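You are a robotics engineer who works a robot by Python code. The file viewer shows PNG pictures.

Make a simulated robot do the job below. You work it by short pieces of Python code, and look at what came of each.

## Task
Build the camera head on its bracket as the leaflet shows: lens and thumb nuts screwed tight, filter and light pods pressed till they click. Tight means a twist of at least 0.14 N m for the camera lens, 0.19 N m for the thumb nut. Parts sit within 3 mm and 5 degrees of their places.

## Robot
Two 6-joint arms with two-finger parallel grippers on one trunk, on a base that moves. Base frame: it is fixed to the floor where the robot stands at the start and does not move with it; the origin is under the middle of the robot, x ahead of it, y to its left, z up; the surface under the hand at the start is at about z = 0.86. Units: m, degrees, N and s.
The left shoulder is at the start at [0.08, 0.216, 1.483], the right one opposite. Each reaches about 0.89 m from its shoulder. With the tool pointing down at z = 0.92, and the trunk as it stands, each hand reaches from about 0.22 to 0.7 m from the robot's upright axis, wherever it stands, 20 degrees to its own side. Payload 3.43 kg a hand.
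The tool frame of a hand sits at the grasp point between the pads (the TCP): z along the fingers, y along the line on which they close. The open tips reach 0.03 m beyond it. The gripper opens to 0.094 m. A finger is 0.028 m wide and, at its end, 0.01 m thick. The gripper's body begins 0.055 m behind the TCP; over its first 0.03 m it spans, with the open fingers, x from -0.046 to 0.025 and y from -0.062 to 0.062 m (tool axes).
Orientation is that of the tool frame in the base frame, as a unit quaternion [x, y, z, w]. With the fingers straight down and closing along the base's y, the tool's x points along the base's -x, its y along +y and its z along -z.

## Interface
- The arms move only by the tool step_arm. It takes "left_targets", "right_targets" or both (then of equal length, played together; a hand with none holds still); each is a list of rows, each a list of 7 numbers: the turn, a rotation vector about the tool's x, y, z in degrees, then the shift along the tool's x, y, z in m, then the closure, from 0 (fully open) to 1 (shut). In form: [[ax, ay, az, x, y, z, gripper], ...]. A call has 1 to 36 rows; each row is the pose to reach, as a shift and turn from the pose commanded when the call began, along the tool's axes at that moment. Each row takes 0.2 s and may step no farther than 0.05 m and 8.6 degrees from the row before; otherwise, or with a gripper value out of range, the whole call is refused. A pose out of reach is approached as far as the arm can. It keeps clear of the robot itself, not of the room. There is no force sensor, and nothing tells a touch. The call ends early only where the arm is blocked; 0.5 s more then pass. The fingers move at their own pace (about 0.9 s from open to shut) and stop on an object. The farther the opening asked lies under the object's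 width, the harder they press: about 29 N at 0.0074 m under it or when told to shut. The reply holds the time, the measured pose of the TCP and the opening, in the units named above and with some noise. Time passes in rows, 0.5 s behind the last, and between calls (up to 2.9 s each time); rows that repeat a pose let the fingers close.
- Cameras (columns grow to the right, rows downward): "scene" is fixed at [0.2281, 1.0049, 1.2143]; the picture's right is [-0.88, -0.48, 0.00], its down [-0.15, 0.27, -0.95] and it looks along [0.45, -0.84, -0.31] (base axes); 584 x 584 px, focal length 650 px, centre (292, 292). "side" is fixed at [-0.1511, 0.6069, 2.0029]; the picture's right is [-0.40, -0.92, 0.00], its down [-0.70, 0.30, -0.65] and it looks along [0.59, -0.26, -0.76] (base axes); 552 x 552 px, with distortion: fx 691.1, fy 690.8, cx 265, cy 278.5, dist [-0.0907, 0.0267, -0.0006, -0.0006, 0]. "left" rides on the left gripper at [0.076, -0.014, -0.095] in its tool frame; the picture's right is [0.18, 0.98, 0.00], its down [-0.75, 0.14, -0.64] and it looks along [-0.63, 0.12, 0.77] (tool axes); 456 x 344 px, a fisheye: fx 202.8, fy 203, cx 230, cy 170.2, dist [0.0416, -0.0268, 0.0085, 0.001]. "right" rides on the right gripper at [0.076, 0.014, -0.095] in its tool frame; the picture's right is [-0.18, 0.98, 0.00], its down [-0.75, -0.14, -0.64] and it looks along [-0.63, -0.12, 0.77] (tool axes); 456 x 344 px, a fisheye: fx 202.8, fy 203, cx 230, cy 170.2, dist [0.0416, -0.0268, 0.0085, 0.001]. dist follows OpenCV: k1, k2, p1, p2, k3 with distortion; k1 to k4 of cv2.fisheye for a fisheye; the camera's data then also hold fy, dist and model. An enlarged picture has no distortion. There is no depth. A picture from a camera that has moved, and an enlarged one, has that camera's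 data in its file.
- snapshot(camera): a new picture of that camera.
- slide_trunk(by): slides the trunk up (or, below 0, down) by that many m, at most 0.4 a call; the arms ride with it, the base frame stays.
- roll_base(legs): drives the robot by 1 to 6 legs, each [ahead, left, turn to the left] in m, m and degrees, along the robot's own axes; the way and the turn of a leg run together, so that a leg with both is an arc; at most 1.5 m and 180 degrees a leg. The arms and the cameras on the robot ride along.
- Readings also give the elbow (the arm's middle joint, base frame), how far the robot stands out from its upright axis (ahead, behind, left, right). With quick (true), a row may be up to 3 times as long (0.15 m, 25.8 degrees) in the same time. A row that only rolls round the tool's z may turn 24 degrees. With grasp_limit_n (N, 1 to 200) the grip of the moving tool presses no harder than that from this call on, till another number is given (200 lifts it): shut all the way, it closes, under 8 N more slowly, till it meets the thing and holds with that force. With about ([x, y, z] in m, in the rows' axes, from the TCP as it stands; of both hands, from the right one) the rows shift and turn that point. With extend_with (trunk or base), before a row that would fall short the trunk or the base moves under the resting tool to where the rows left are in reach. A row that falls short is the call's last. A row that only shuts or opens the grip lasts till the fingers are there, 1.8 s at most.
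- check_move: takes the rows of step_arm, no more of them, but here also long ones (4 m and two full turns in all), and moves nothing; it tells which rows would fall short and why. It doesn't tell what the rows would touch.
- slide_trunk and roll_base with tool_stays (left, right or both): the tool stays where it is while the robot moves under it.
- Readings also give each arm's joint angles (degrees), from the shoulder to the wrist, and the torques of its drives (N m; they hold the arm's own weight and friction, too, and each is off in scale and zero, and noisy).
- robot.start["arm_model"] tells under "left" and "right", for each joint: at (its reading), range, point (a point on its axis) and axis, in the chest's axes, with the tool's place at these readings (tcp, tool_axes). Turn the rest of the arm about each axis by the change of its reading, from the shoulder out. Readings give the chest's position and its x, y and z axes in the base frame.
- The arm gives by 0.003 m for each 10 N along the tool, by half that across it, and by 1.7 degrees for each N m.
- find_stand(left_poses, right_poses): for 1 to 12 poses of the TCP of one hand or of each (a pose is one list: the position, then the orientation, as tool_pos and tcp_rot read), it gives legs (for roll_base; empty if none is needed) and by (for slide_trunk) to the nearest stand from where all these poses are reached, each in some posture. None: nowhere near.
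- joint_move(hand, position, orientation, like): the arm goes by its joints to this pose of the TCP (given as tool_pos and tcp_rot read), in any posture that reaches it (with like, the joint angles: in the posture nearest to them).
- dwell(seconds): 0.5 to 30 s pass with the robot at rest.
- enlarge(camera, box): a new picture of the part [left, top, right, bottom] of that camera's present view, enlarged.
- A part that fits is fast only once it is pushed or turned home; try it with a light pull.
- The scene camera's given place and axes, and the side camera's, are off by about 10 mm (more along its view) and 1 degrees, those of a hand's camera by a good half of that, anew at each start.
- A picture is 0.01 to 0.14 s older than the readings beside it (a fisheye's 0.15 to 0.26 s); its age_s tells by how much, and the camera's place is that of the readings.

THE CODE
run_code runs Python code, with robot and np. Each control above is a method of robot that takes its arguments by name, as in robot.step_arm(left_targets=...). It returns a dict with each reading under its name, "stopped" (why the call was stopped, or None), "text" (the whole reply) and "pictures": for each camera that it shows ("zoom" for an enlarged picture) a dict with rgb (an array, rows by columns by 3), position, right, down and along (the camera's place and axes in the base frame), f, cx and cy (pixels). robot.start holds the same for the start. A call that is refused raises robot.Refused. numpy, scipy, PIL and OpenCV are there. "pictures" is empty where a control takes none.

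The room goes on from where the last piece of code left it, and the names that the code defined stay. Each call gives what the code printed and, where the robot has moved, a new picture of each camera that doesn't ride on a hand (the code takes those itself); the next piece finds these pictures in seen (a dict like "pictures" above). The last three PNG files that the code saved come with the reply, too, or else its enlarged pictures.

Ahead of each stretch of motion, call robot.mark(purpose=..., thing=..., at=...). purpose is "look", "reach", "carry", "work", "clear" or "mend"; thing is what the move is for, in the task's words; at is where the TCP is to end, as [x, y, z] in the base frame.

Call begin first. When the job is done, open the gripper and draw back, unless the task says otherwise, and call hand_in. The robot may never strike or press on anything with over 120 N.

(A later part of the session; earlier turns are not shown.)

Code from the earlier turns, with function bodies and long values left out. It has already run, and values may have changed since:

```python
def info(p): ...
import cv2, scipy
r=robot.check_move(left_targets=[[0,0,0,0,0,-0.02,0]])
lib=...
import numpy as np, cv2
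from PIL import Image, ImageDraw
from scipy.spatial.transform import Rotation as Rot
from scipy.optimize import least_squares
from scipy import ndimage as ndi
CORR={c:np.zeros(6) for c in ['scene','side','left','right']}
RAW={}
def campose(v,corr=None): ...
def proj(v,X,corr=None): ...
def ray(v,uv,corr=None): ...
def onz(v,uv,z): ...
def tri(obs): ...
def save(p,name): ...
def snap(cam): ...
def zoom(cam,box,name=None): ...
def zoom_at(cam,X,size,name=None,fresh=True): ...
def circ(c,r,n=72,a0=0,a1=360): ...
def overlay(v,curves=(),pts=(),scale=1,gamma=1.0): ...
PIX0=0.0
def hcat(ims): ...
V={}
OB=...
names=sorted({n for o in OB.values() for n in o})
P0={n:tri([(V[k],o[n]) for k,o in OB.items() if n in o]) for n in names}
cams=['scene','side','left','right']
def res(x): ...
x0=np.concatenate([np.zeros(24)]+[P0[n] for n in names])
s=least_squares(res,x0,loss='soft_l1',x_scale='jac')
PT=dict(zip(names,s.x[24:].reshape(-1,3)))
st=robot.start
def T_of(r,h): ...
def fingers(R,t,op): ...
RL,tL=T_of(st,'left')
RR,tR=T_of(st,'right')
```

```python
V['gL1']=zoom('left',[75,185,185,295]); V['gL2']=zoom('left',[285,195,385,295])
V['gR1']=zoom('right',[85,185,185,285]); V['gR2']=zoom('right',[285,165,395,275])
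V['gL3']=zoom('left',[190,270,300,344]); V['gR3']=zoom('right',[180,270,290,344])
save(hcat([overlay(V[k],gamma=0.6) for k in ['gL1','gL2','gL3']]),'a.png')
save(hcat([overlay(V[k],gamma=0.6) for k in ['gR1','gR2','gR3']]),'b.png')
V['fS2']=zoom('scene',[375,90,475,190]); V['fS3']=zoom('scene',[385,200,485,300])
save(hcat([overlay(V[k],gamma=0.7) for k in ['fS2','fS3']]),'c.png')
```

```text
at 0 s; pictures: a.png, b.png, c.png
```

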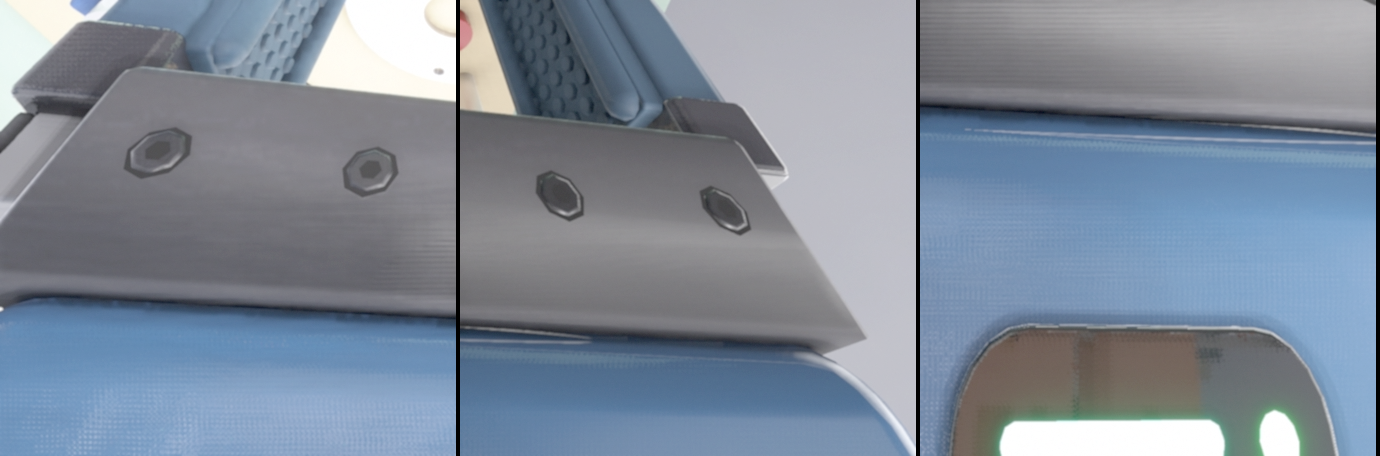

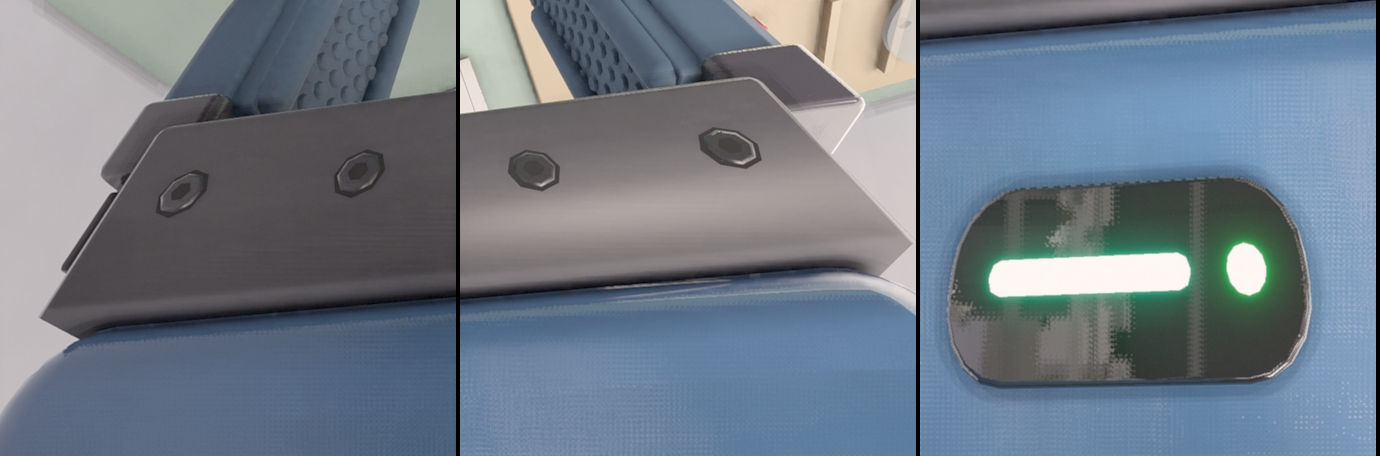

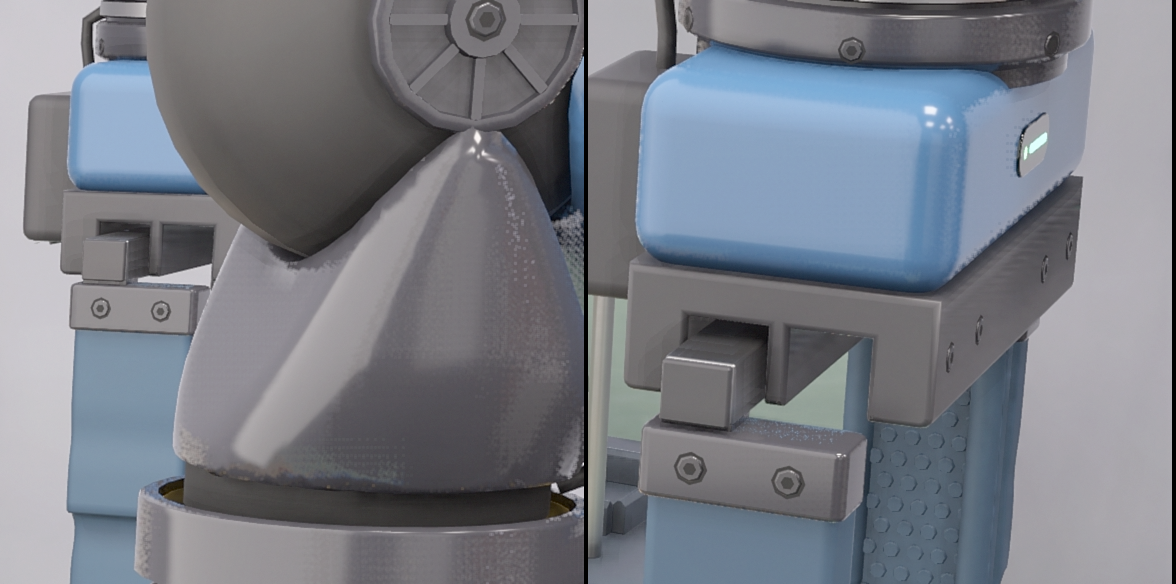

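```python
GO=[('gL1','left',dict(g1=(158,151),g2=(371,171))),('gL2','left',dict(g3=(100,195),g4=(265,210))),
('gR1','right',dict(g1=(182,192),g2=(359,172))),('gR2','right',dict(g3=(74,170),g4=(270,147))),
('fD','left',dict(g4=(219,355),g3=(282,331),led=(336,265))),('fDr','right',dict(g4=(208,239),g3=(262,220),g1=(445,160),led=(323,149),k1=(75,222),k2=(101,260))),
('fS3','left',dict(g4=(362,358),g3=(392,329),g2=(458,268),g1=(482,245),led=(438,153),k1=(102,468),k2=(199,482))),
('gR3','right',dict(led=(326,269))),('gL3','left',dict(led=(359,440))),
('fS','left',dict(k1=(160,89),k2=(258,103))),('fS2','right',dict(k1=(100,308),k2=(160,311))),
('fL1','left',dict(pmn=(283,84),pmf=(291,222))),('fL2','left',dict(ppn=(113,93),ppf=(59,207))),
('fR1','right',dict(pmn=(273,87),pmf=(329,207))),('fR2','right',dict(ppn=(107,104),ppf=(100,233)))]
def gpts(g):
    Xs,A,B,Zs,lx,ly,lz,c,d,e,px,py,pz=g
    return dict(g1=(Xs,-A,Zs),g2=(Xs,-B,Zs),g3=(Xs,B,Zs),g4=(Xs,A,Zs),led=(lx,ly,lz),k1=(-c,d,e),k2=(c,d,e),pmn=(px,-py,pz),pmf=(-px,-py,pz),ppn=(px,py,pz),ppf=(-px,py,pz))
g0=np.array([0.025,0.04,0.024,-0.062,0.028,0.007,-0.092,0.007,0.062,-0.048,0.0137,0.047,0.0297])
Rd=np.diag([-1.,1,-1])
TOOL0={'left':(Rot.from_rotvec([0,0,0.001]).as_matrix()@Rd,np.array([0.3873,0.4115,1.0002])),'right':(Rd,np.array([0.5262,0.0448,1.0815]))}
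nP=len(names)*3
def res2(x,show=False):
    out=[res(x[:24+nP])]; C={c:x[6*i:6*i+6] for i,c in enumerate(cams)}
    g=x[24+nP:24+nP+13]; G=gpts(g); dt=x[24+nP+13:].reshape(2,3)
    for k,h,o in GO:
        R,t=TOOL0[h]; t=t+dt[0 if h=='left' else 1]*(V[k]['cam'] in('scene','side')); ns=list(o)
        e=proj(V[k],np.array([G[n] for n in ns])@R.T+t,C[V[k]['cam']])-np.array([o[n] for n in ns])
        if show: print(k,dict(zip(ns,e.round(1).tolist())))
        out.append((e/(2.0 if k[0]=='g' else 1.2)).ravel())
    out.append((g[-3:]-g0[-3:])/np.array([0.0004,0.0003,0.0004])); out.append(dt.ravel()/0.0005)
    return np.concatenate(out)
x0=np.concatenate([s.x,g0,np.zeros(6)])
s2=least_squares(res2,x0,loss='soft_l1',x_scale='jac'); res2(s2.x,True)
for i,c in enumerate(cams): CORR[c]=s2.x[6*i:6*i+6]; print(c,np.degrees(CORR[c][:3]).round(2),(CORR[c][3:]*1000).round(1))
PT=dict(zip(names,s2.x[24:24+nP].reshape(-1,3))); GP=s2.x[24+nP:24+nP+13]; print((GP*1000).round(1), (s2.x[-6:]*1000).round(1))
cov=np.linalg.inv(s2.jac.T@s2.jac); sd=np.sqrt(np.diag(cov))
for i,n in enumerate(names): print(n,PT[n].round(4),(sd[24+3*i:27+3*i]*1000).round(1))
```

```text
gL1 {'g1': [0.1, -0.1], 'g2': [-0.4, -0.8]}
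gL2 {'g3': [0.0, -0.1], 'g4': [0.8, -0.1]}
gR1 {'g1': [-0.7, 1.1], 'g2': [-0.3, 0.7]}
gR2 {'g3': [-0.8, -0.5], 'g4': [-0.5, -0.1]}
fD {'g4': [-0.4, 0.1], 'g3': [0.5, 0.1], 'led': [0.1, 0.3]}
fDr {'g4': [0.1, -0.8], 'g3': [-0.1, 0.3], 'g1': [-1.6, 0.3], 'led': [0.9, -1.3], 'k1': [0.3, 2.9], 'k2': [-0.4, -0.7]}
fS3 {'g4': [0.2, -0.6], 'g3': [-0.3, 0.7], 'g2': [-0.6, 0.2], 'g1': [0.3, -0.1], 'led': [-0.1, -0.2], 'k1': [-0.4, 0.3], 'k2': [0.5, 0.3]}
gR3 {'led': [0.5, -0.9]}
gL3 {'led': [-0.1, 0.4]}
fS {'k1': [0.0, -0.3], 'k2': [-0.1, -0.3]}
fS2 {'k1': [0.1, 0.0], 'k2': [0.4, -0.1]}
fL1 {'pmn': [0.4, 0.1], 'pmf': [0.5, 0.4]}
fL2 {'ppn': [-0.5, -0.2], 'ppf': [-1.0, -0.1]}
fR1 {'pmn': [0.3, -0.9], 'pmf': [-0.7, 3.0]}
fR2 {'ppn': [0.7, 0.9], 'ppf': [0.5, -2.1]}
scene [-0.49  1.21  0.27] [-1.9 -4.1  3.5]
side [-0.1  -0.52  0.  ] [ 1.2  5.7 -0.3]
left [-0.45  0.42 -0.02] [ 0.7 -0.3  8.9]
right [0.32 0.07 0.31] [-4.1  5.3  5.5]
[ 24.6  39.4  21.6 -63.3  26.    6.5 -88.3   7.5  62.9 -47.8  13.7  47.8
  29.7] [-0.3 -0.2  0.1  0.   0.1 -0.3]
b1 [0.635  0.4146 0.8979] [0.9 0.9 0.9]
b2 [0.6493 0.367  0.8977] [0.9 0.8 0.9]
b3 [0.6634 0.3187 0.8978] [1.  0.9 0.9]
c1 [0.7812 0.518  0.8783] [1.6 1.2 1.2]
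c2 [0.7594 0.4304 0.8777] [1.6 1.3 1.3]
c3 [0.6943 0.4934 0.8779] [1.3 1.1 1.2]
cam [0.5336 0.2253 0.9155] [0.8 0.7 1. ]
filt [0.5456 0.525  0.8754] [0.9 0.7 0.9]
h1 [0.5914 0.3646 0.8711] [0.9 0.8 0.8]
h2 [0.5071 0.3321 0.8711] [0.8 0.7 0.8]
h3 [0.5206 0.4212 0.8711] [0.8 0.7 0.8]
hc [0.5391 0.3731 0.871 ] [0.8 0.7 0.8]
kFL [0.6588 0.0358 0.8709] [0.9 0.7 1. ]
kFR [ 0.6484 -0.1021  0.8709] [1.  0.9 1.1]
kNL [0.5206 0.0467 0.8708] [0.8 0.6 1.1]
kNR [ 0.5105 -0.0903  0.8709] [0.8 0.7 1.1]
lens [0.8447 0.2265 0.9069] [2.  1.8 1.4]
nL [0.7067 0.6103 0.8813] [1.5 1.  1. ]
nM [0.6632 0.4401 0.8812] [1.1 1.  0.9]
nN [0.4677 0.5113 0.8812] [0.8 0.9 0.9]
rA [0.746  0.328  0.8796] [1.2 1.  0.9]
rB [0.7125 0.3817 0.8796] [1.2 1.  0.9]
rC [0.6836 0.3487 0.8796] [1.1 0.9 0.9]
rFb [ 0.6367 -0.0319  0.8724] [0.9 0.7 1. ]
rFt [ 0.6366 -0.0315  0.9808] [0.9 0.9 1. ]
rLb [0.5622 0.0188 0.8723] [0.8 0.5 1. ]
rLt [0.5623 0.0191 0.9808] [0.7 0.5 1.1]
rRb [ 0.5555 -0.071   0.8723] [0.9 0.7 1.1]
rRt [ 0.5555 -0.0708  0.9808] [0.9 0.7 1.1]
s1 [0.5921 0.5584 0.9076] [1.  0.9 0.9]
s2 [0.6066 0.5105 0.9075] [0.9 0.8 0.8]
s3 [0.6207 0.4623 0.9074] [0.9 0.8 0.8]
v1 [0.7214 0.2246 0.8848] [1.2 1.1 1. ]
v2 [0.6341 0.1992 0.8849] [1. 1. 1.]
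v3 [0.6551 0.2867 0.8848] [1. 1. 1.]
w1 [0.8273 0.3503 0.8796] [1.5 1.1 0.9]
w2 [0.5788 0.2478 0.8796] [0.9 0.8 0.8]
w3 [0.499  0.4664 0.8796] [0.7 0.6 0.8]
at 0 s; pictures: none, as the robot has not moved
```

```python
snap('scene'); snap('side')
def Z2(X,size): return [zoom_at(c,X,size) for c in('scene','side')]
V['camS'],V['camD']=Z2(PT['cam']-[0,0,0.022],0.12)
V['lensS'],V['lensD']=Z2(PT['lens']-[0,0,0.018],0.11)
V['ringS'],V['ringD']=Z2((PT['v1']+PT['v2']+PT['v3'])/3-[0,0,0.01],0.15)
V['camR']=zoom_at('right',PT['cam']-[0,0,0.022],0.11)
save(hcat([overlay(V[k],gamma=0.7) for k in['camS','camD','camR']]),'a.png')
save(hcat([overlay(V[k],gamma=0.6) for k in['lensS','lensD']]),'b.png')
save(hcat([overlay(V[k],gamma=0.5) for k in['ringS','ringD']]),'c.png')
for k in ['camS','camD','camR','lensS','lensD','ringS','ringD']: print(k,V[k]['f'],V[k]['box'])
```

```text
camS 4315.6 [np.float64(311.7343953719167), np.float64(282.46001424787886), np.float64(399.0557044408916), np.float64(369.78132331685373)]
camD 6227.5 [np.float64(280.337173078456), np.float64(307.2535550386586), np.float64(341.40651669169404), np.float64(368.32289865189665)]
camR 696.7 [np.float64(319.2726775046567), np.float64(38.42552805059172), np.float64(385.0058029669311), np.float64(104.15865351286617)]
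lensS 5503.9 [np.float64(136.5557879079915), np.float64(261.45429958766834), np.float64(205.25554420566044), np.float64(330.1540558853373)]
lensD 7624.6 [np.float64(225.49576786591513), np.float64(209.6235047017543), np.float64(274.78121062243747), np.float64(258.90894745827666)]
ringS 3687.1 [np.float64(212.70692821520714), np.float64(273.2690137250291), np.float64(315.8504787053094), np.float64(376.41256421513134)]
ringD 5288.4 [np.float64(241.4400637518201), np.float64(259.7681722164585), np.float64(313.2457308079801), np.float64(331.5738392726185)]
at 0 s; pictures: a.png, b.png, c.png
```

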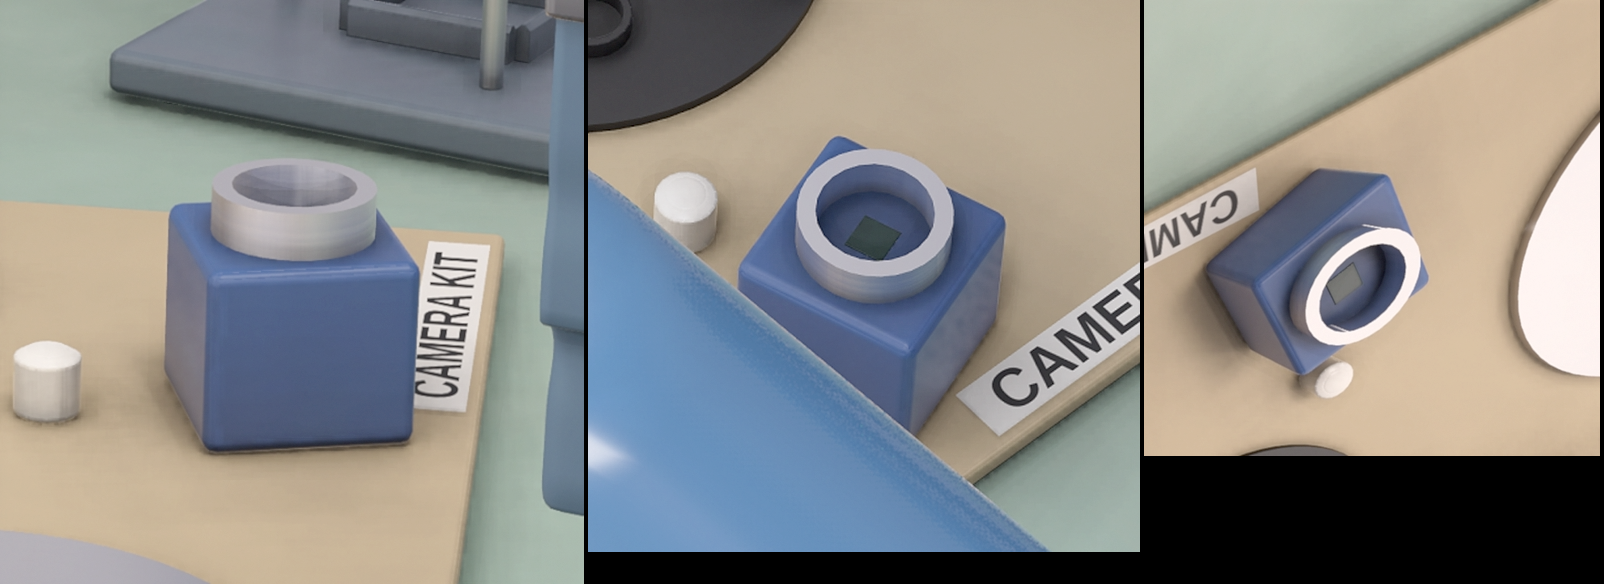

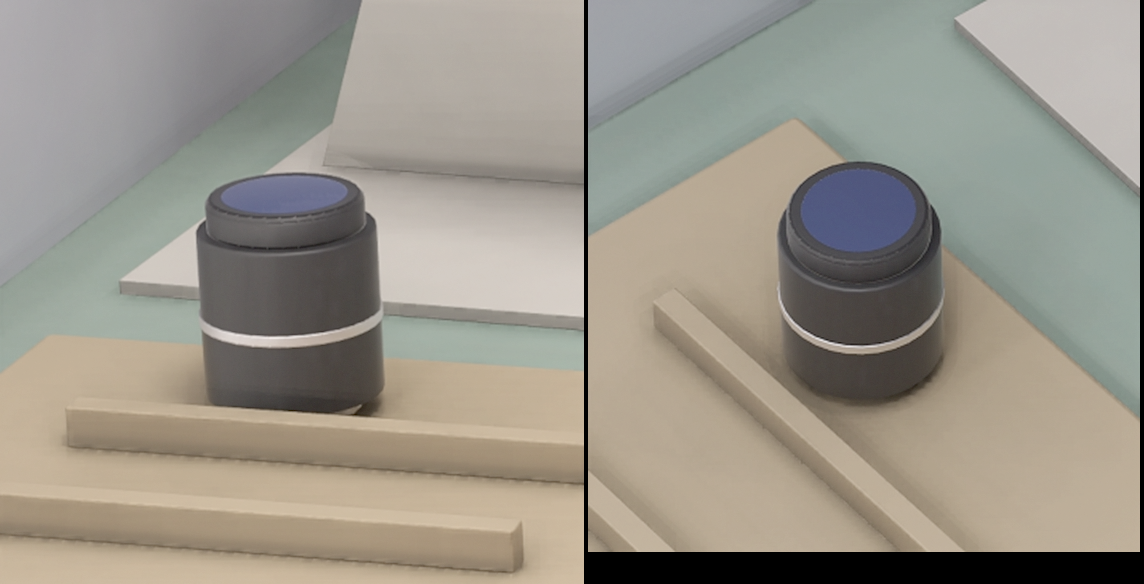

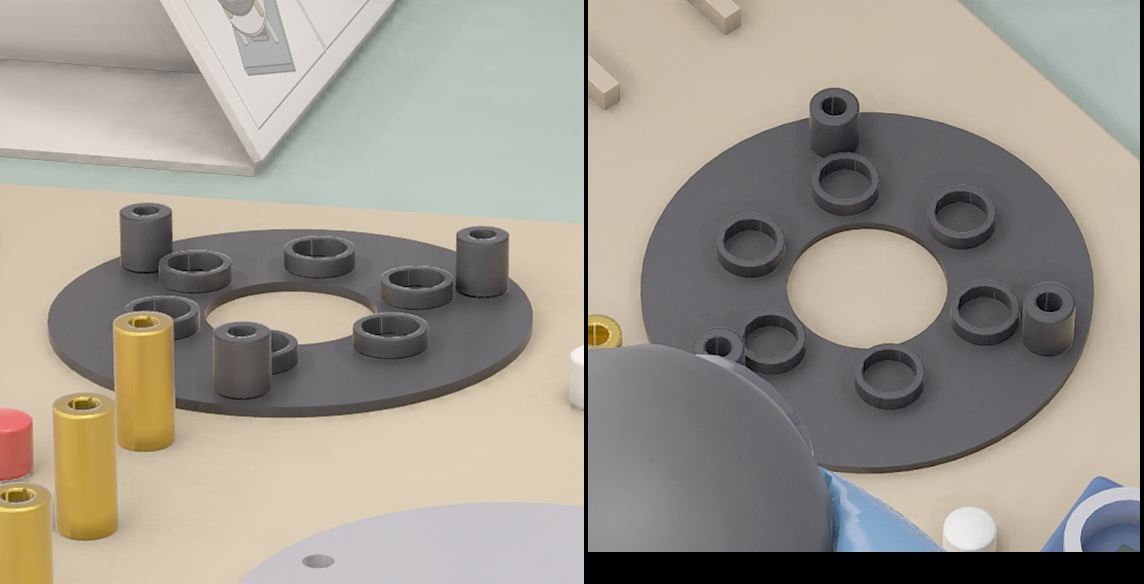

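```python
lib2 = r'''
PIX0=0.5
def prim_pts(v,prims,R=None,t=None):
    # prims in body axes: ('c',(x,y,z),r,mode[,n]) ; ('s',(x,y),r,z0,z1[,n]) ; ('l',p0,p1[,n])
    R=np.eye(3) if R is None else R; t=np.zeros(3) if t is None else np.asarray(t,float)
    cp=(campose(v)[1]-t)@R; P=[];T=[]
    for p in prims:
        if p[0]=='c':
            c=np.asarray(p[1],float); r=p[2]; mode=p[3]; n=p[4] if len(p)>4 else 36
            a0=np.arctan2(cp[1]-c[1],cp[0]-c[0])
            if mode=='full': a=a0+np.linspace(0,2*np.pi,n,endpoint=False)
            elif mode=='near': a=a0+np.radians(np.linspace(-70,70,n//2))
            elif mode=='far': a=a0+np.pi+np.radians(np.linspace(-80,80,n//2))
            else: a=a0+np.radians(np.linspace(mode[0],mode[1],n//2))
            P.append(c+r*np.stack([np.cos(a),np.sin(a),0*a],-1)); T.append(np.stack([-np.sin(a),np.cos(a),0*a],-1))
        elif p[0] in('s','s+','s-'):
            c=np.asarray(p[1],float); r=p[2]; n=p[5] if len(p)>5 else 12
            d=cp[:2]-c[:2]; a0=np.arctan2(d[1],d[0]); da=np.arccos(np.clip(r/np.linalg.norm(d),-1,1))
            for a in {'s':(a0+da,a0-da),'s+':(a0+da,),'s-':(a0-da,)}[p[0]]:
                z=np.linspace(p[3],p[4],n); P.append(np.stack([c[0]+r*np.cos(a)+0*z,c[1]+r*np.sin(a)+0*z,z],-1)); T.append(np.tile([0,0,1.],(n,1)))
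        elif p[0]=='l':
            a=np.asarray(p[1],float); b=np.asarray(p[2],float); n=p[3] if len(p)>3 else 14
            s=np.linspace(0.12,0.88,n)[:,None]; P.append(a+(b-a)*s); T.append(np.tile((b-a)/np.linalg.norm(b-a),(n,1)))
    return np.vstack(P)@R.T+t, np.vstack(T)@R.T
def prep(v):
    if '_f' not in v:
        im=(np.asarray(v['rgb'])/255.)**0.7*255; v['_f']=cv2.GaussianBlur(im.astype(np.float32),(0,0),v.get('blur',0.9))
    return v['_f']
def find_edges(v,P,T,w,thr=1.5):
    im=prep(v); u=proj(v,P); d=proj(v,P+1e-4*T)-u; d/=np.linalg.norm(d,axis=1,keepdims=True)+1e-12
    n=np.stack([-d[:,1],d[:,0]],1); s=np.arange(-w-1,w+1.01,0.25); prof=0
    for k in(-1.5,0,1.5):
        q=u[:,None,:]+s[None,:,None]*n[:,None,:]+k*d[:,None,:]-0.5
        prof=prof+cv2.remap(im,q[...,0].astype(np.float32),q[...,1].astype(np.float32),cv2.INTER_LINEAR,borderMode=cv2.BORDER_REPLICATE)/3
    g=np.linalg.norm(prof[:,4:]-prof[:,:-4],axis=2)/np.sqrt(3); ss=s[2:-2]
    g=ndi.gaussian_filter1d(g,1.0,axis=1)
    ismax=np.zeros_like(g,bool); ismax[:,1:-1]=(g[:,1:-1]>=g[:,2:])&(g[:,1:-1]>=g[:,:-2])
    sc=g*np.exp(-0.5*(ss/(0.8*w))**2)*ismax; i=np.clip(sc.argmax(1),1,len(ss)-2); k=np.arange(len(i))
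    a,b,c=g[k,i-1],g[k,i],g[k,i+1]; off=np.clip(0.5*(a-c)/(a-2*b+c-1e-9),-1,1)*0.25
    H,W=im.shape[:2]; ok=(b>thr)&(sc[k,i]>0)&(u[:,0]>2)&(u[:,0]<W-2)&(u[:,1]>2)&(u[:,1]<H-2)
    if 'mask' in v:
        ok&=v['mask'][np.clip(u[:,1].astype(int),0,H-1),np.clip(u[:,0].astype(int),0,W-1)]
    return u+n*(ss[i]+off)[:,None],n,ok*np.minimum(1,b/6.)
def efit(views,model,x0,sig,ws=(8,5,3,2),show=False):
    # model(x,v)->(P,T); sig: prior sd per parameter
    x0=np.array(x0,float); sig=np.array(sig,float); y=np.zeros(len(x0))
    for w in ws:
        E=[find_edges(v,*model(x0+y*sig,v),w*v.get('wscale',1)) for v in views]
        def f(y):
            x=x0+y*sig
            return np.concatenate([((proj(v,model(x,v)[0])-e[0])*e[1]).sum(1)*e[2]*v.get('wt',1) for v,e in zip(views,E)]+[y*0.7])
        s=least_squares(f,y,loss='cauchy',f_scale=max(0.7,w/4),diff_step=None); y=s.x
    r=f(y)[:-len(y)]; ok=np.concatenate([e[2] for e in E])>0
    sd=np.sqrt(np.diag(np.linalg.inv(s.jac.T@s.jac+1e-9*np.eye(len(y)))))*sig
    return x0+y*sig,dict(inl=round(float(np.mean((np.abs(r)<1)&ok)),2),med=round(float(np.median(np.abs(r[ok]))),2) if ok.any() else None,sd=sd)
def ov(v,model,x,gamma=0.7,scale=1): return overlay(v,[model(x,v)[0]],gamma=gamma,scale=scale)
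def crop(v,X,half):
    u=proj(v,X); H,W=v['rgb'].shape[:2]; x0=int(np.clip(u[0]-half,0,W-2*half)); y0=int(np.clip(u[1]-half,0,H-2*half))
    w={k:a for k,a in v.items() if k not in('_f','mask')}; w['rgb']=np.ascontiguousarray(v['rgb'][y0:y0+2*half,x0:x0+2*half]); w['cx']=v['cx']-x0; w['cy']=v['cy']-y0; return w
def vcat(ims):
    W=max(i.shape[1] for i in ims); return np.vstack([np.pad(i,((0,4),(0,W-i.shape[1]),(0,0))) for i in ims])
def cylm(x,v):
    # x,y,ztop,r,h
    return prim_pts(v,[('c',(x[0],x[1],x[2]),x[3],'full'),('c',(x[0],x[1],x[2]-x[4]),x[3],'near'),('s',x[:2],x[3],x[2]-x[4]*0.9,x[2]-x[4]*0.1)])
'''
open('lib2.py','w').write(lib2); exec(lib2)
FIT={}; ims=[]
for n,r,h in [('s1',.006,.04),('s2',.006,.04),('s3',.006,.04),('b1',.006,.03),('filt',.0175,.008),('rA',.0065,.011),('rB',.0065,.011),('w3',.0065,.011),('nL',.0125,.009),('nM',.0125,.009),('nN',.0125,.009),('w1',.0065,.011)]:
    vs=Z2(PT[n]-[0,0,h/2],0.11); V[n+'S'],V[n+'D']=vs
    x,q=efit(vs,cylm,[*PT[n],r,h],[.002,.002,.002,.002,.003]); FIT[n]=x; print(n,(x*1000).round(1),q['inl'],q['med'])
    ims.append(hcat([ov(crop(v,PT[n]-[0,0,h/2],125),cylm,x) for v in vs]))
save(vcat([hcat(ims[i:i+3]) for i in range(0,12,3)]),'a.png')
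```

```text
s1 [592.3 558.2 906.8   7.   39.7] 0.75 0.48
s2 [606.  510.5 907.6   6.7  40.4] 0.72 0.32
s3 [620.2 462.6 907.6   6.8  40.3] 0.79 0.36
b1 [634.9 414.4 897.2   6.8  30.3] 0.78 0.42
filt [545.5 525.2 876.1  17.7   9.2] 0.87 0.38
rA [746.5 327.6 879.5   6.8  12.1] 0.74 0.56
rB [712.9 381.1 879.6   6.8  12.1] 0.75 0.4
w3 [498.8 466.2 879.4   7.   11.1] 0.9 0.32
nL [707.  610.1 880.6  12.2   8.7] 0.58 0.72
nM [663.3 439.8 880.9  12.2   9. ] 0.67 0.57
nN [467.6 511.3 880.8  12.3   8.3] 0.82 0.51
w1 [826.8 350.3 879.5   7.   11.2] 0.73 0.45
at 0 s; pictures: a.png
```

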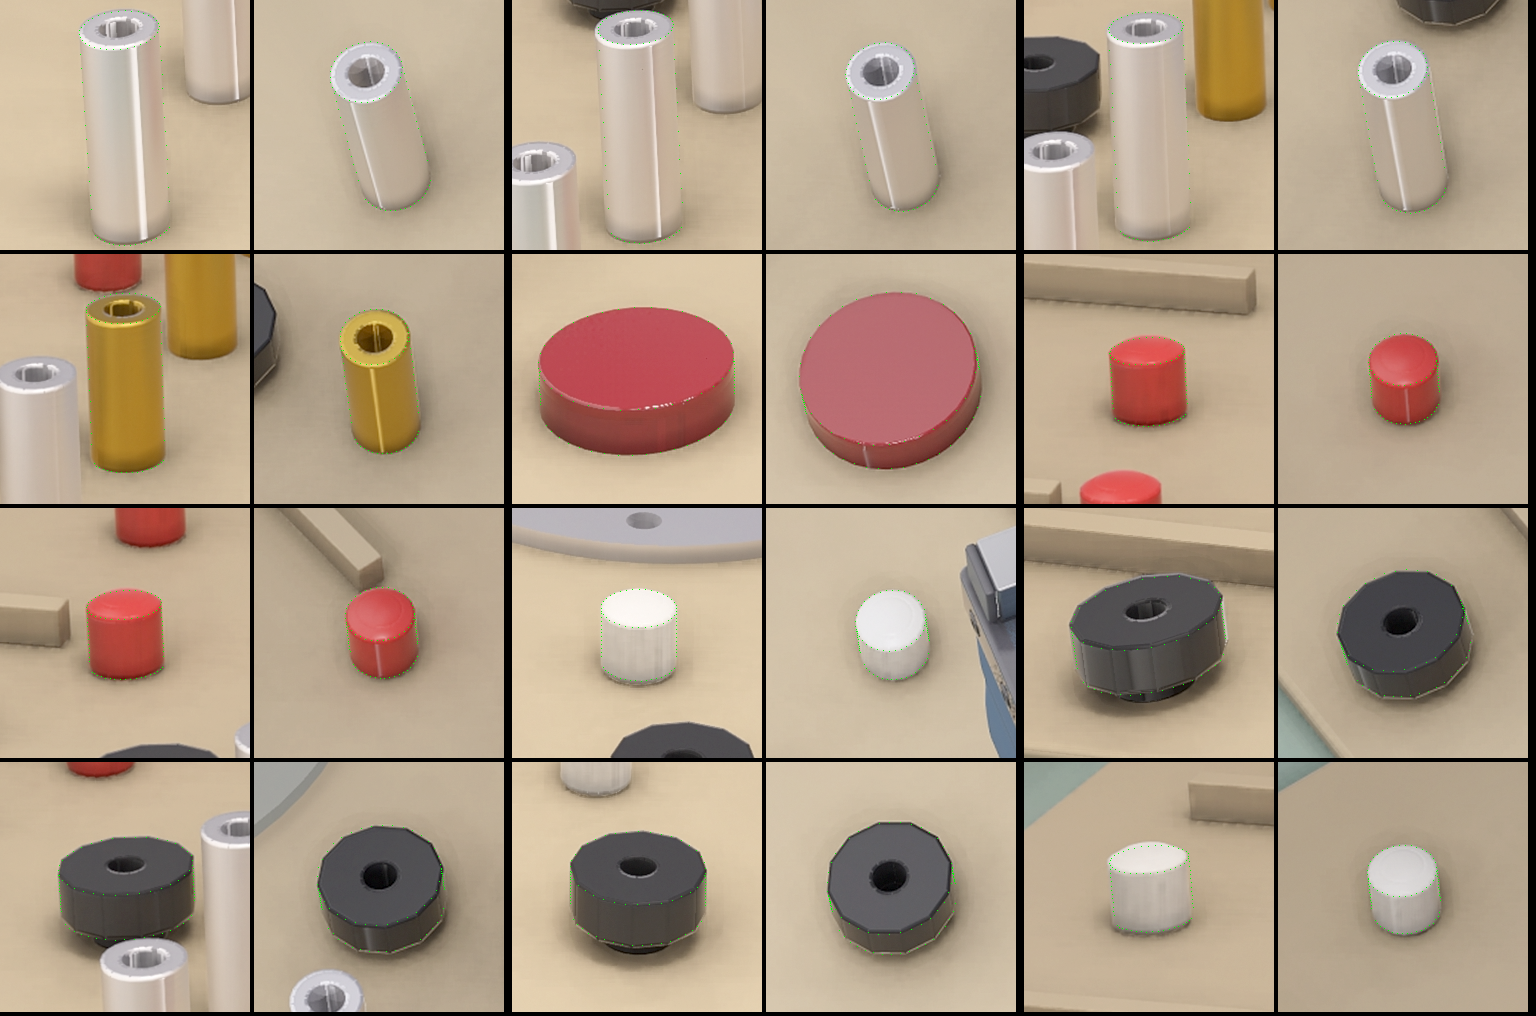

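```python
def pol(r,a): a=np.radians(a); return np.array([r*np.cos(a),r*np.sin(a)])
def ang(p,c): return np.degrees(np.arctan2(p[1]-c[1],p[0]-c[0]))
# white plate: x,y,ztop,R,th,rin,phi,rh
def platem(x,v):
    pr=[('c',(0,0,0),x[3],'far',60),('c',(0,0,0),x[3],'near',60),('c',(0,0,-x[4]),x[3],'near',60),('c',(0,0,0),x[5],'full',48)]
    for k in range(3): pr.append(('c',(*pol(0.052,x[6]+120*k),0),x[7],'full',16))
    return prim_pts(v,pr,None,x[:3])
c=(PT['h1']+PT['h2']+PT['h3'])/3
vs=[zoom_at('scene',c,0.15),zoom_at('left',c,0.15),zoom_at('right',c,0.16)]
x,q=efit(vs,platem,[*c,0.064,0.003,0.0175,ang(PT['h1'],c),0.0035],[.002,.002,.002,.003,.002,.003,2,.001],ws=(12,8,5,3,2)); FIT['plate']=x; print('plate',x.round(4),q['inl'],q['med'])
save(hcat([ov(v,platem,x) for v in vs]),'a.png')
c=(PT['c1']+PT['c2']+PT['c3'])/3
vs=[zoom_at('scene',c,0.15),zoom_at('side',c,0.15)]
x,q=efit(vs,platem,[*c,0.064,0.003,0.022,ang(PT['c1'],c),0.0035],[.002,.002,.002,.003,.002,.003,2,.001],ws=(12,8,5,3,2)); FIT['cover']=x; print('cover',x.round(4),q['inl'],q['med'])
save(hcat([ov(v,platem,x) for v in vs]),'b.png')
# ring: x,y,ztop,R,th,rin,phi,rh, hs, rs, Rsock, hsock, rsock_o, rsock_i
def ringm(x,v):
    pr=[('c',(0,0,0),x[3],'far',60),('c',(0,0,-x[4]),x[3],'near',60),('c',(0,0,0),x[5],'near',48),('c',(0,0,-x[4]),x[5],'far',48)]
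    for k in range(3):
        p=pol(0.052,x[6]+120*k); pr+=[('c',(*p,x[8]),x[7],'full',16),('c',(*p,x[8]),x[9],'full',24),('s',p,x[9],0.003,x[8]-0.002,6)]
    for k in range(6):
        p=pol(x[10],x[6]+60*k); pr+=[('c',(*p,x[11]),x[12],'full',20),('c',(*p,x[11]),x[13],'full',20)]
    return prim_pts(v,pr,None,x[:3])
c=(PT['v1']+PT['v2']+PT['v3'])/3
vs=[V['ringS'],V['ringD']]
x,q=efit(vs,ringm,[c[0],c[1],0.8695,0.064,0.0025,0.0225,ang(PT['v1'],c),0.0035,0.0153,0.007,0.034,0.004,0.0095,0.0075],[.002,.002,.002,.003,.002,.003,2,.001,.002,.001,.002,.002,.001,.001],ws=(8,5,3,2)); FIT['ring']=x; print('ring',x.round(4),q['inl'],q['med'])
save(hcat([ov(v,ringm,x,0.5) for v in vs]),'c.png')
```

```text
plate [ 5.4000e-01  3.7310e-01  8.7110e-01  6.2400e-02  4.2000e-03  1.7700e-02
 -8.6831e+00  3.2000e-03] 0.7 0.38
cover [7.44000e-01 4.80900e-01 8.79200e-01 6.22000e-02 3.80000e-03 2.20000e-02
 4.56408e+01 3.50000e-03] 0.74 0.31
ring [ 6.70100e-01  2.36700e-01  8.69700e-01  6.22000e-02  2.70000e-03
  2.20000e-02 -1.35481e+01  3.40000e-03  1.52000e-02  6.80000e-03
  3.41000e-02  5.20000e-03  9.40000e-03  7.30000e-03] 0.82 0.35
at 0 s; pictures: a.png, b.png, c.png
```

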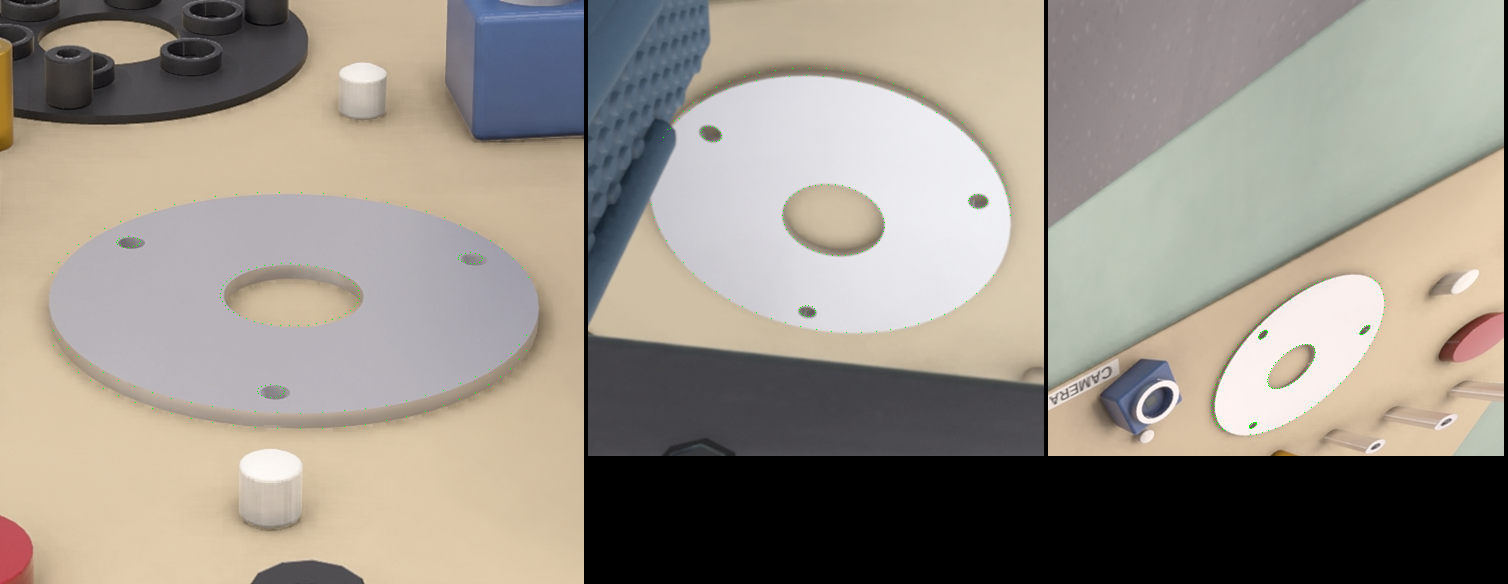

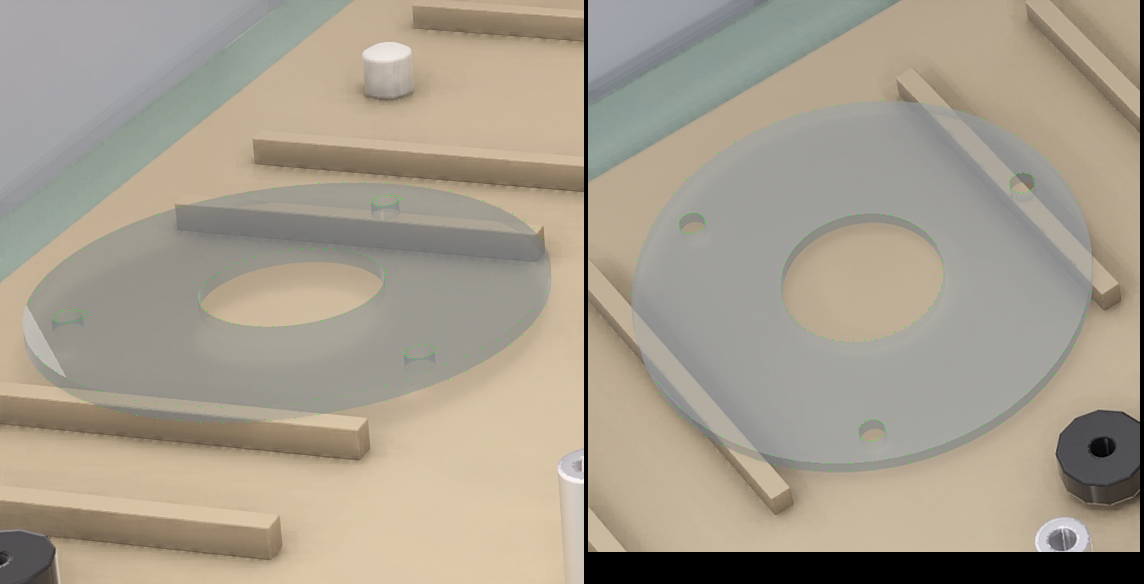

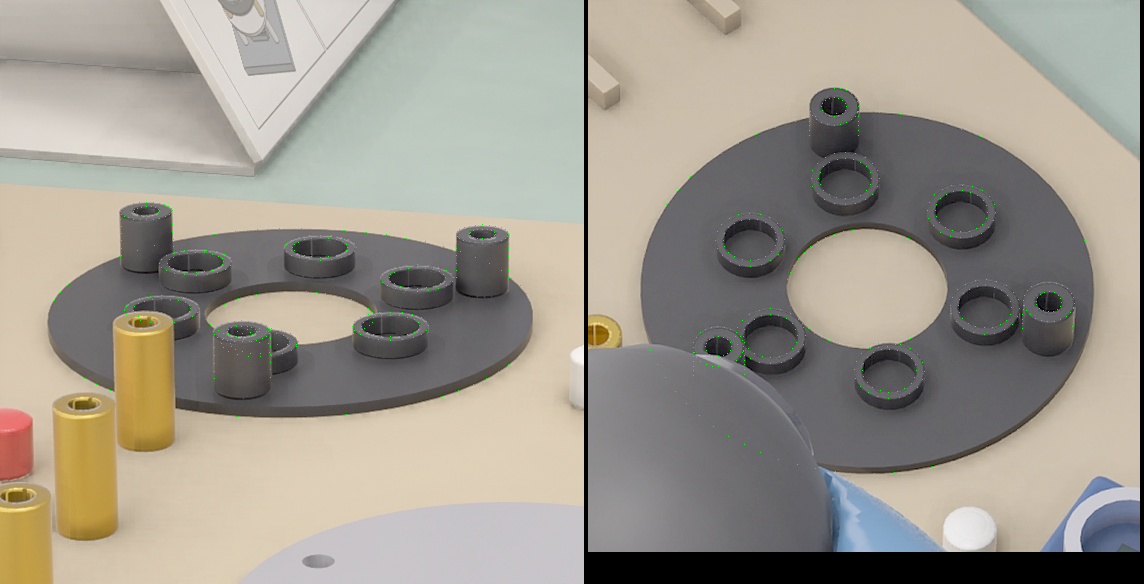

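```python
np.set_printoptions(suppress=True,linewidth=160)
def Rz(a): return Rot.from_euler('z',a,degrees=True).as_matrix()
# lens: x,y,ztop,rtop,htop,rb,zb(bottom of barrel below top), rglass
def lensm(x,v): return prim_pts(v,[('c',(0,0,0),x[3]-0.0005,'far'),('c',(0,0,0),x[7],'full'),('s',(0,0),x[3],-x[4]*0.7,-0.0015,5),('c',(0,0,-x[4]),x[5],'near'),('s',(0,0),x[5],-x[6]+0.002,-x[4]-0.002),('c',(0,0,-x[6]),x[5]-0.0003,'near')],None,x[:3])
vs=[V['lensS'],V['lensD']]
x,q=efit(vs,lensm,[*PT['lens'],0.015,0.006,0.017,0.036,0.012],[.002]*8); FIT['lens']=x; print('lens',x.round(4),q['inl'],q['med'])
i1=hcat([ov(crop(v,PT['lens']-[0,0,.02],200),lensm,x,0.5) for v in vs])
# camera: x,y,ztop,ro,ri,hr,half,hb,yaw
def camm(x,v):
    R=Rz(x[8]); cp=(campose(v)[1]-x[:3])@R; a=x[6]; z1=-x[5]; z0=-x[5]-x[7]; e=0.0006
    pr=[('c',(0,0,0),x[3],'full'),('c',(0,0,0),x[4],'full'),('c',(0,0,-x[5]),x[3],'near')]
    cs=np.array([[1,1],[-1,1],[-1,-1],[1,-1]],float); vis=[]
    for k in range(4):
        n=(cs[k]+cs[(k+1)%4])/2; vis.append(n@cp[:2]>a)
    if 'vis' not in v: v['vis']=vis
    vis=v['vis']
    for k in range(4):
        p,q=cs[k]*(a-e),cs[(k+1)%4]*(a-e)
        pr.append(('l',(*p,z0+e),(*q,z0+e)) if vis[k] else ('l',(*p,z1-e),(*q,z1-e)))
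        if vis[k]!=vis[k-1]: pr.append(('l',(*p,z0),(*p,z1)))
    return prim_pts(v,pr,R,x[:3])
cc=onz(V['camD'],[[250,137],[417,216],[321,345],[152,266]],0.905); print(cc, [ang(cc[i],cc.mean(0)) for i in range(4)])
yaw=(ang(cc[0],cc.mean(0))-45)
vs=[V['camS'],V['camD'],V['camR']]
x,q=efit(vs,camm,[*PT['cam'],0.016,0.0125,0.010,0.02,0.038,yaw],[.002,.002,.002,.002,.002,.002,.002,.002,3]); FIT['cam']=x; print('cam',x.round(4),q['inl'],q['med'])
save(hcat([ov(v,camm,x) for v in vs]),'b.png')
# bracket: x,y,zplate,yaw,ztop,rrod
c=(PT['rFb']+PT['rLb']+PT['rRb'])/3; print(c,[ang(PT[n],c) for n in('rFb','rLb','rRb')])
V['rodS']=zoom_at('scene',PT['rFt']-[0,0,.01],0.07); V['rodD']=zoom_at('side',PT['rLt']-[0,0,.01],0.07); V['rodR']=zoom_at('right',PT['rLt']-[0,0,.005],0.035)
V['nestR']=zoom_at('right',c,0.075); V['nestS']=zoom_at('scene',c,0.1); V['nestD']=zoom_at('side',c,0.1)
save(vcat([i1,hcat([overlay(V[k],gamma=0.8) for k in['rodS','rodD','rodR']])]),'a.png')
save(hcat([overlay(V[k],gamma=0.55) for k in['nestS','nestD','nestR']]),'c.png')
for k in['rodS','rodD','rodR']: print(k,V[k]['f'],np.linalg.norm(campose(V[k])[1]-PT['rLt']))
```

```text
lens [0.8436 0.2281 0.9088 0.0144 0.0058 0.0163 0.0386 0.0138] 0.73 0.46
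[[0.56288537 0.21885194 0.905     ]
 [0.52938231 0.19480469 0.905     ]
 [0.50713439 0.22853896 0.905     ]
 [0.54003532 0.25293609 0.905     ]] [np.float64(-9.978652744705382), np.float64(-100.7029498760208), np.float64(170.2660269320992), np.float64(79.93237854936054)]
cam [  0.534    0.2243   0.9166   0.0168   0.0127   0.0099   0.021    0.0399 -55.1311] 0.57 0.25
[ 0.58479487 -0.02803608  0.8723439 ] [np.float64(-4.2969721211013425), np.float64(115.77738010143818), np.float64(-124.29739514868662)]
rodS 9494.3 1.0632687054704868
rodD 10195.7 1.3781090586993305
rodR 1701.1 0.22420918577198898
at 0 s; pictures: b.png, a.png, c.png
```

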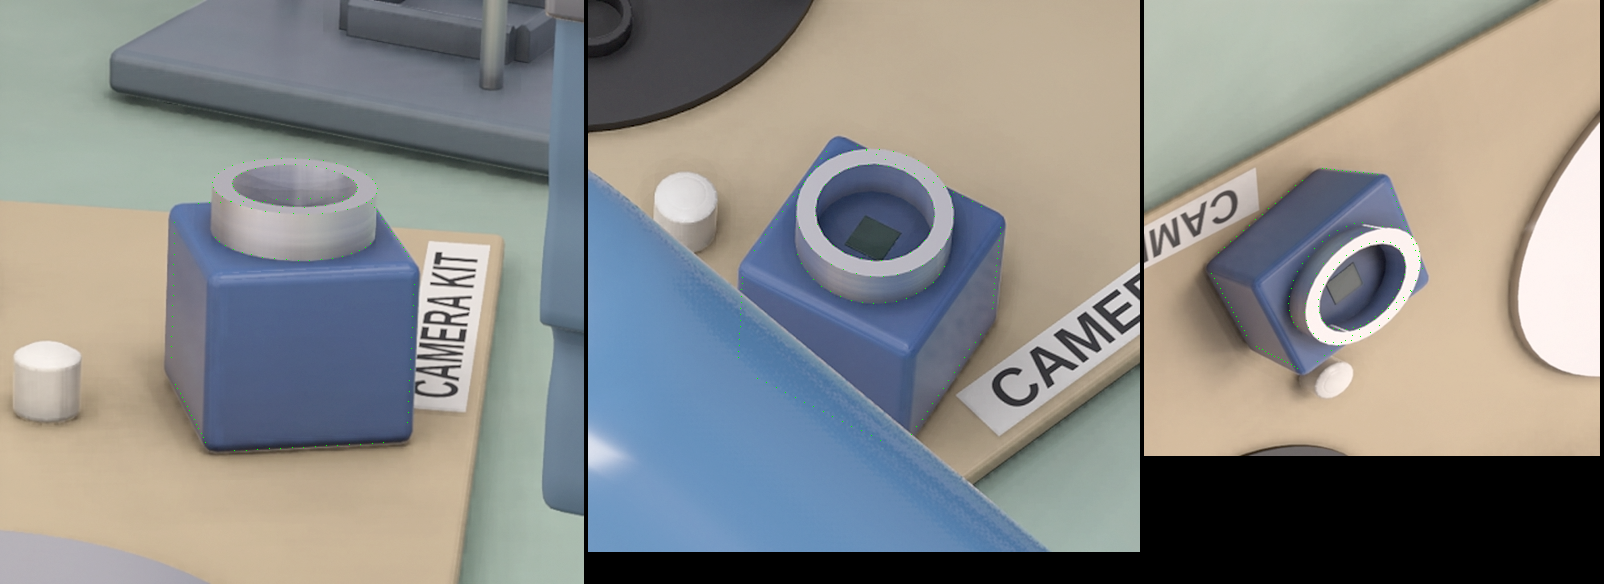

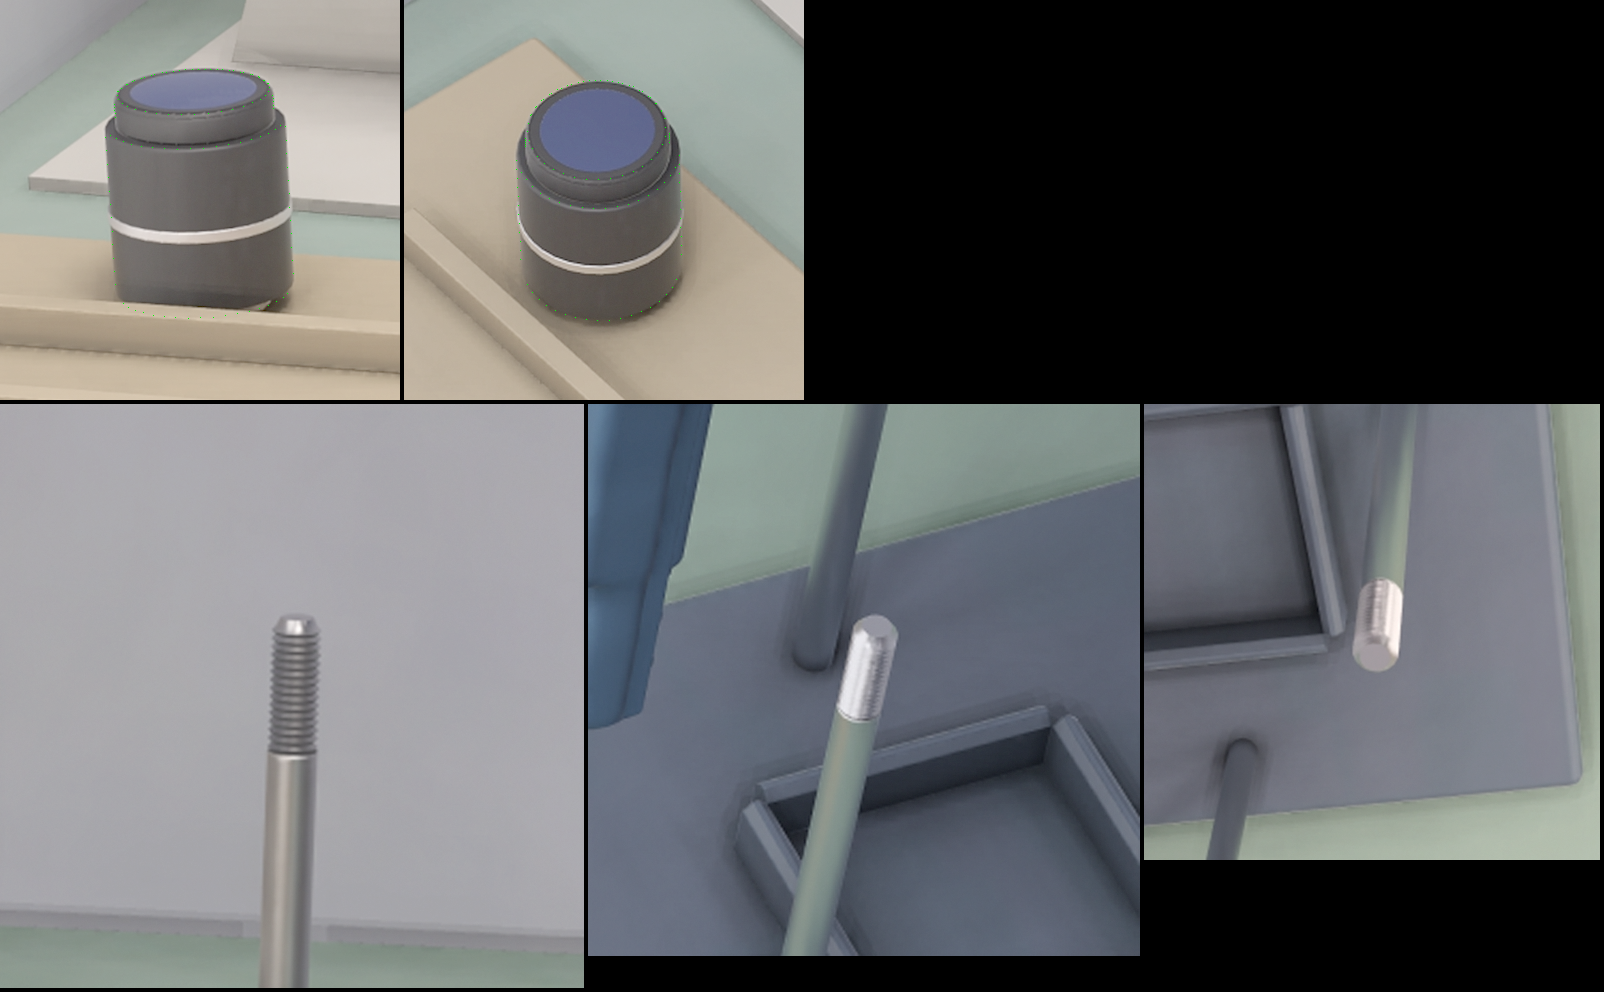

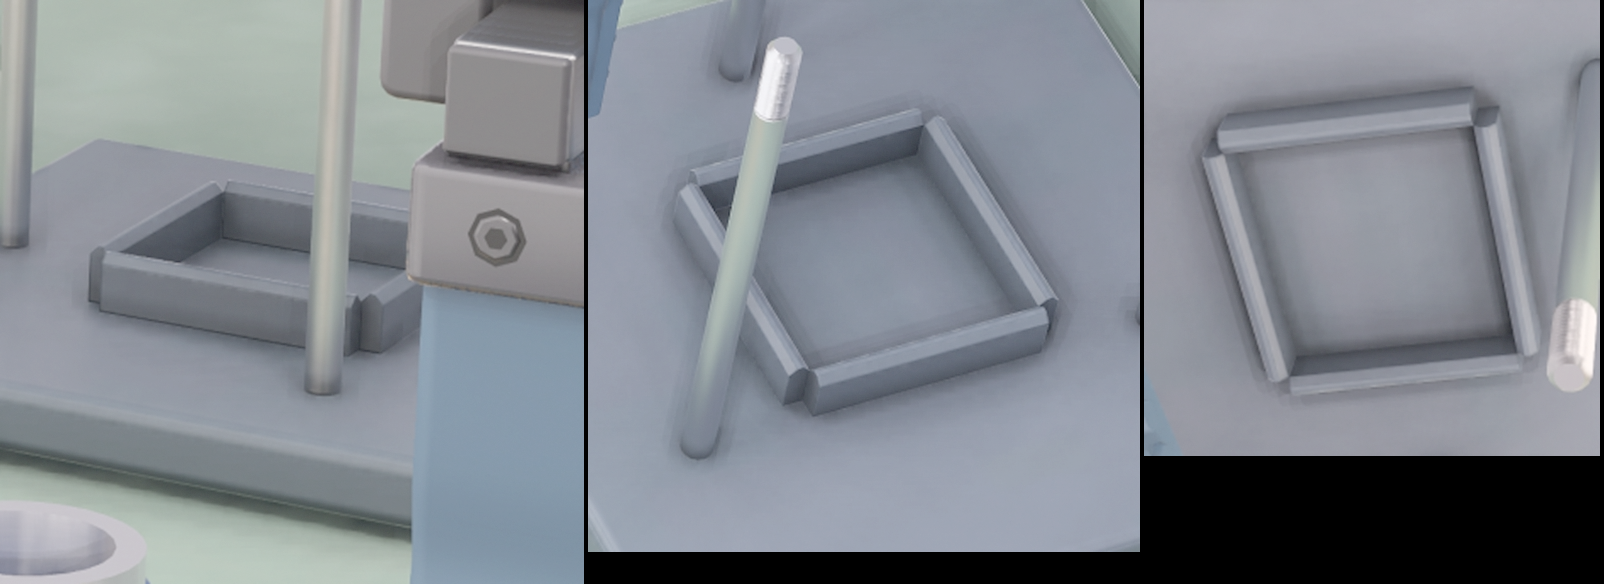

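```python
D=zoom('side',[0,0,552,552]); S=zoom('scene',[0,0,584,584]); 
Rr=zoom('right',[120,0,400,200]); Lf=zoom('left',[60,0,400,200])
D2=zoom('side',[330,330,552,552])
save(hcat([overlay(D,gamma=0.7),overlay(D2,gamma=0.6)]),'a.png'); save(hcat([overlay(Rr,gamma=0.6),overlay(Lf,gamma=0.6)]),'b.png')
A=zoom('side',[265,55,445,265]); B=zoom('scene',[160,115,320,305])
for n,a,b in [('TL',(50,202),(60,70)),('TR',(429,17),(297,20)),('BL',(163,535),(350,572)),('foot',(22,412),(18,551))]:
    X=tri([(A,a),(B,b)]); print(n,X.round(3),(proj(A,X)-a).round(1))
print('BR',onz(B,[501,390],0.864).round(3))
```

```text
TL [0.89  0.161 1.125] [-0.5 -0.5]
TR [ 0.998 -0.247  1.123] [-0.4 -0.5]
BL [0.747 0.118 0.862] [-0.7 -1.1]
foot [0.932 0.171 0.861] [0.2 0.2]
BR [ 0.851 -0.28   0.864]
at 0 s; pictures: a.png, b.png
```

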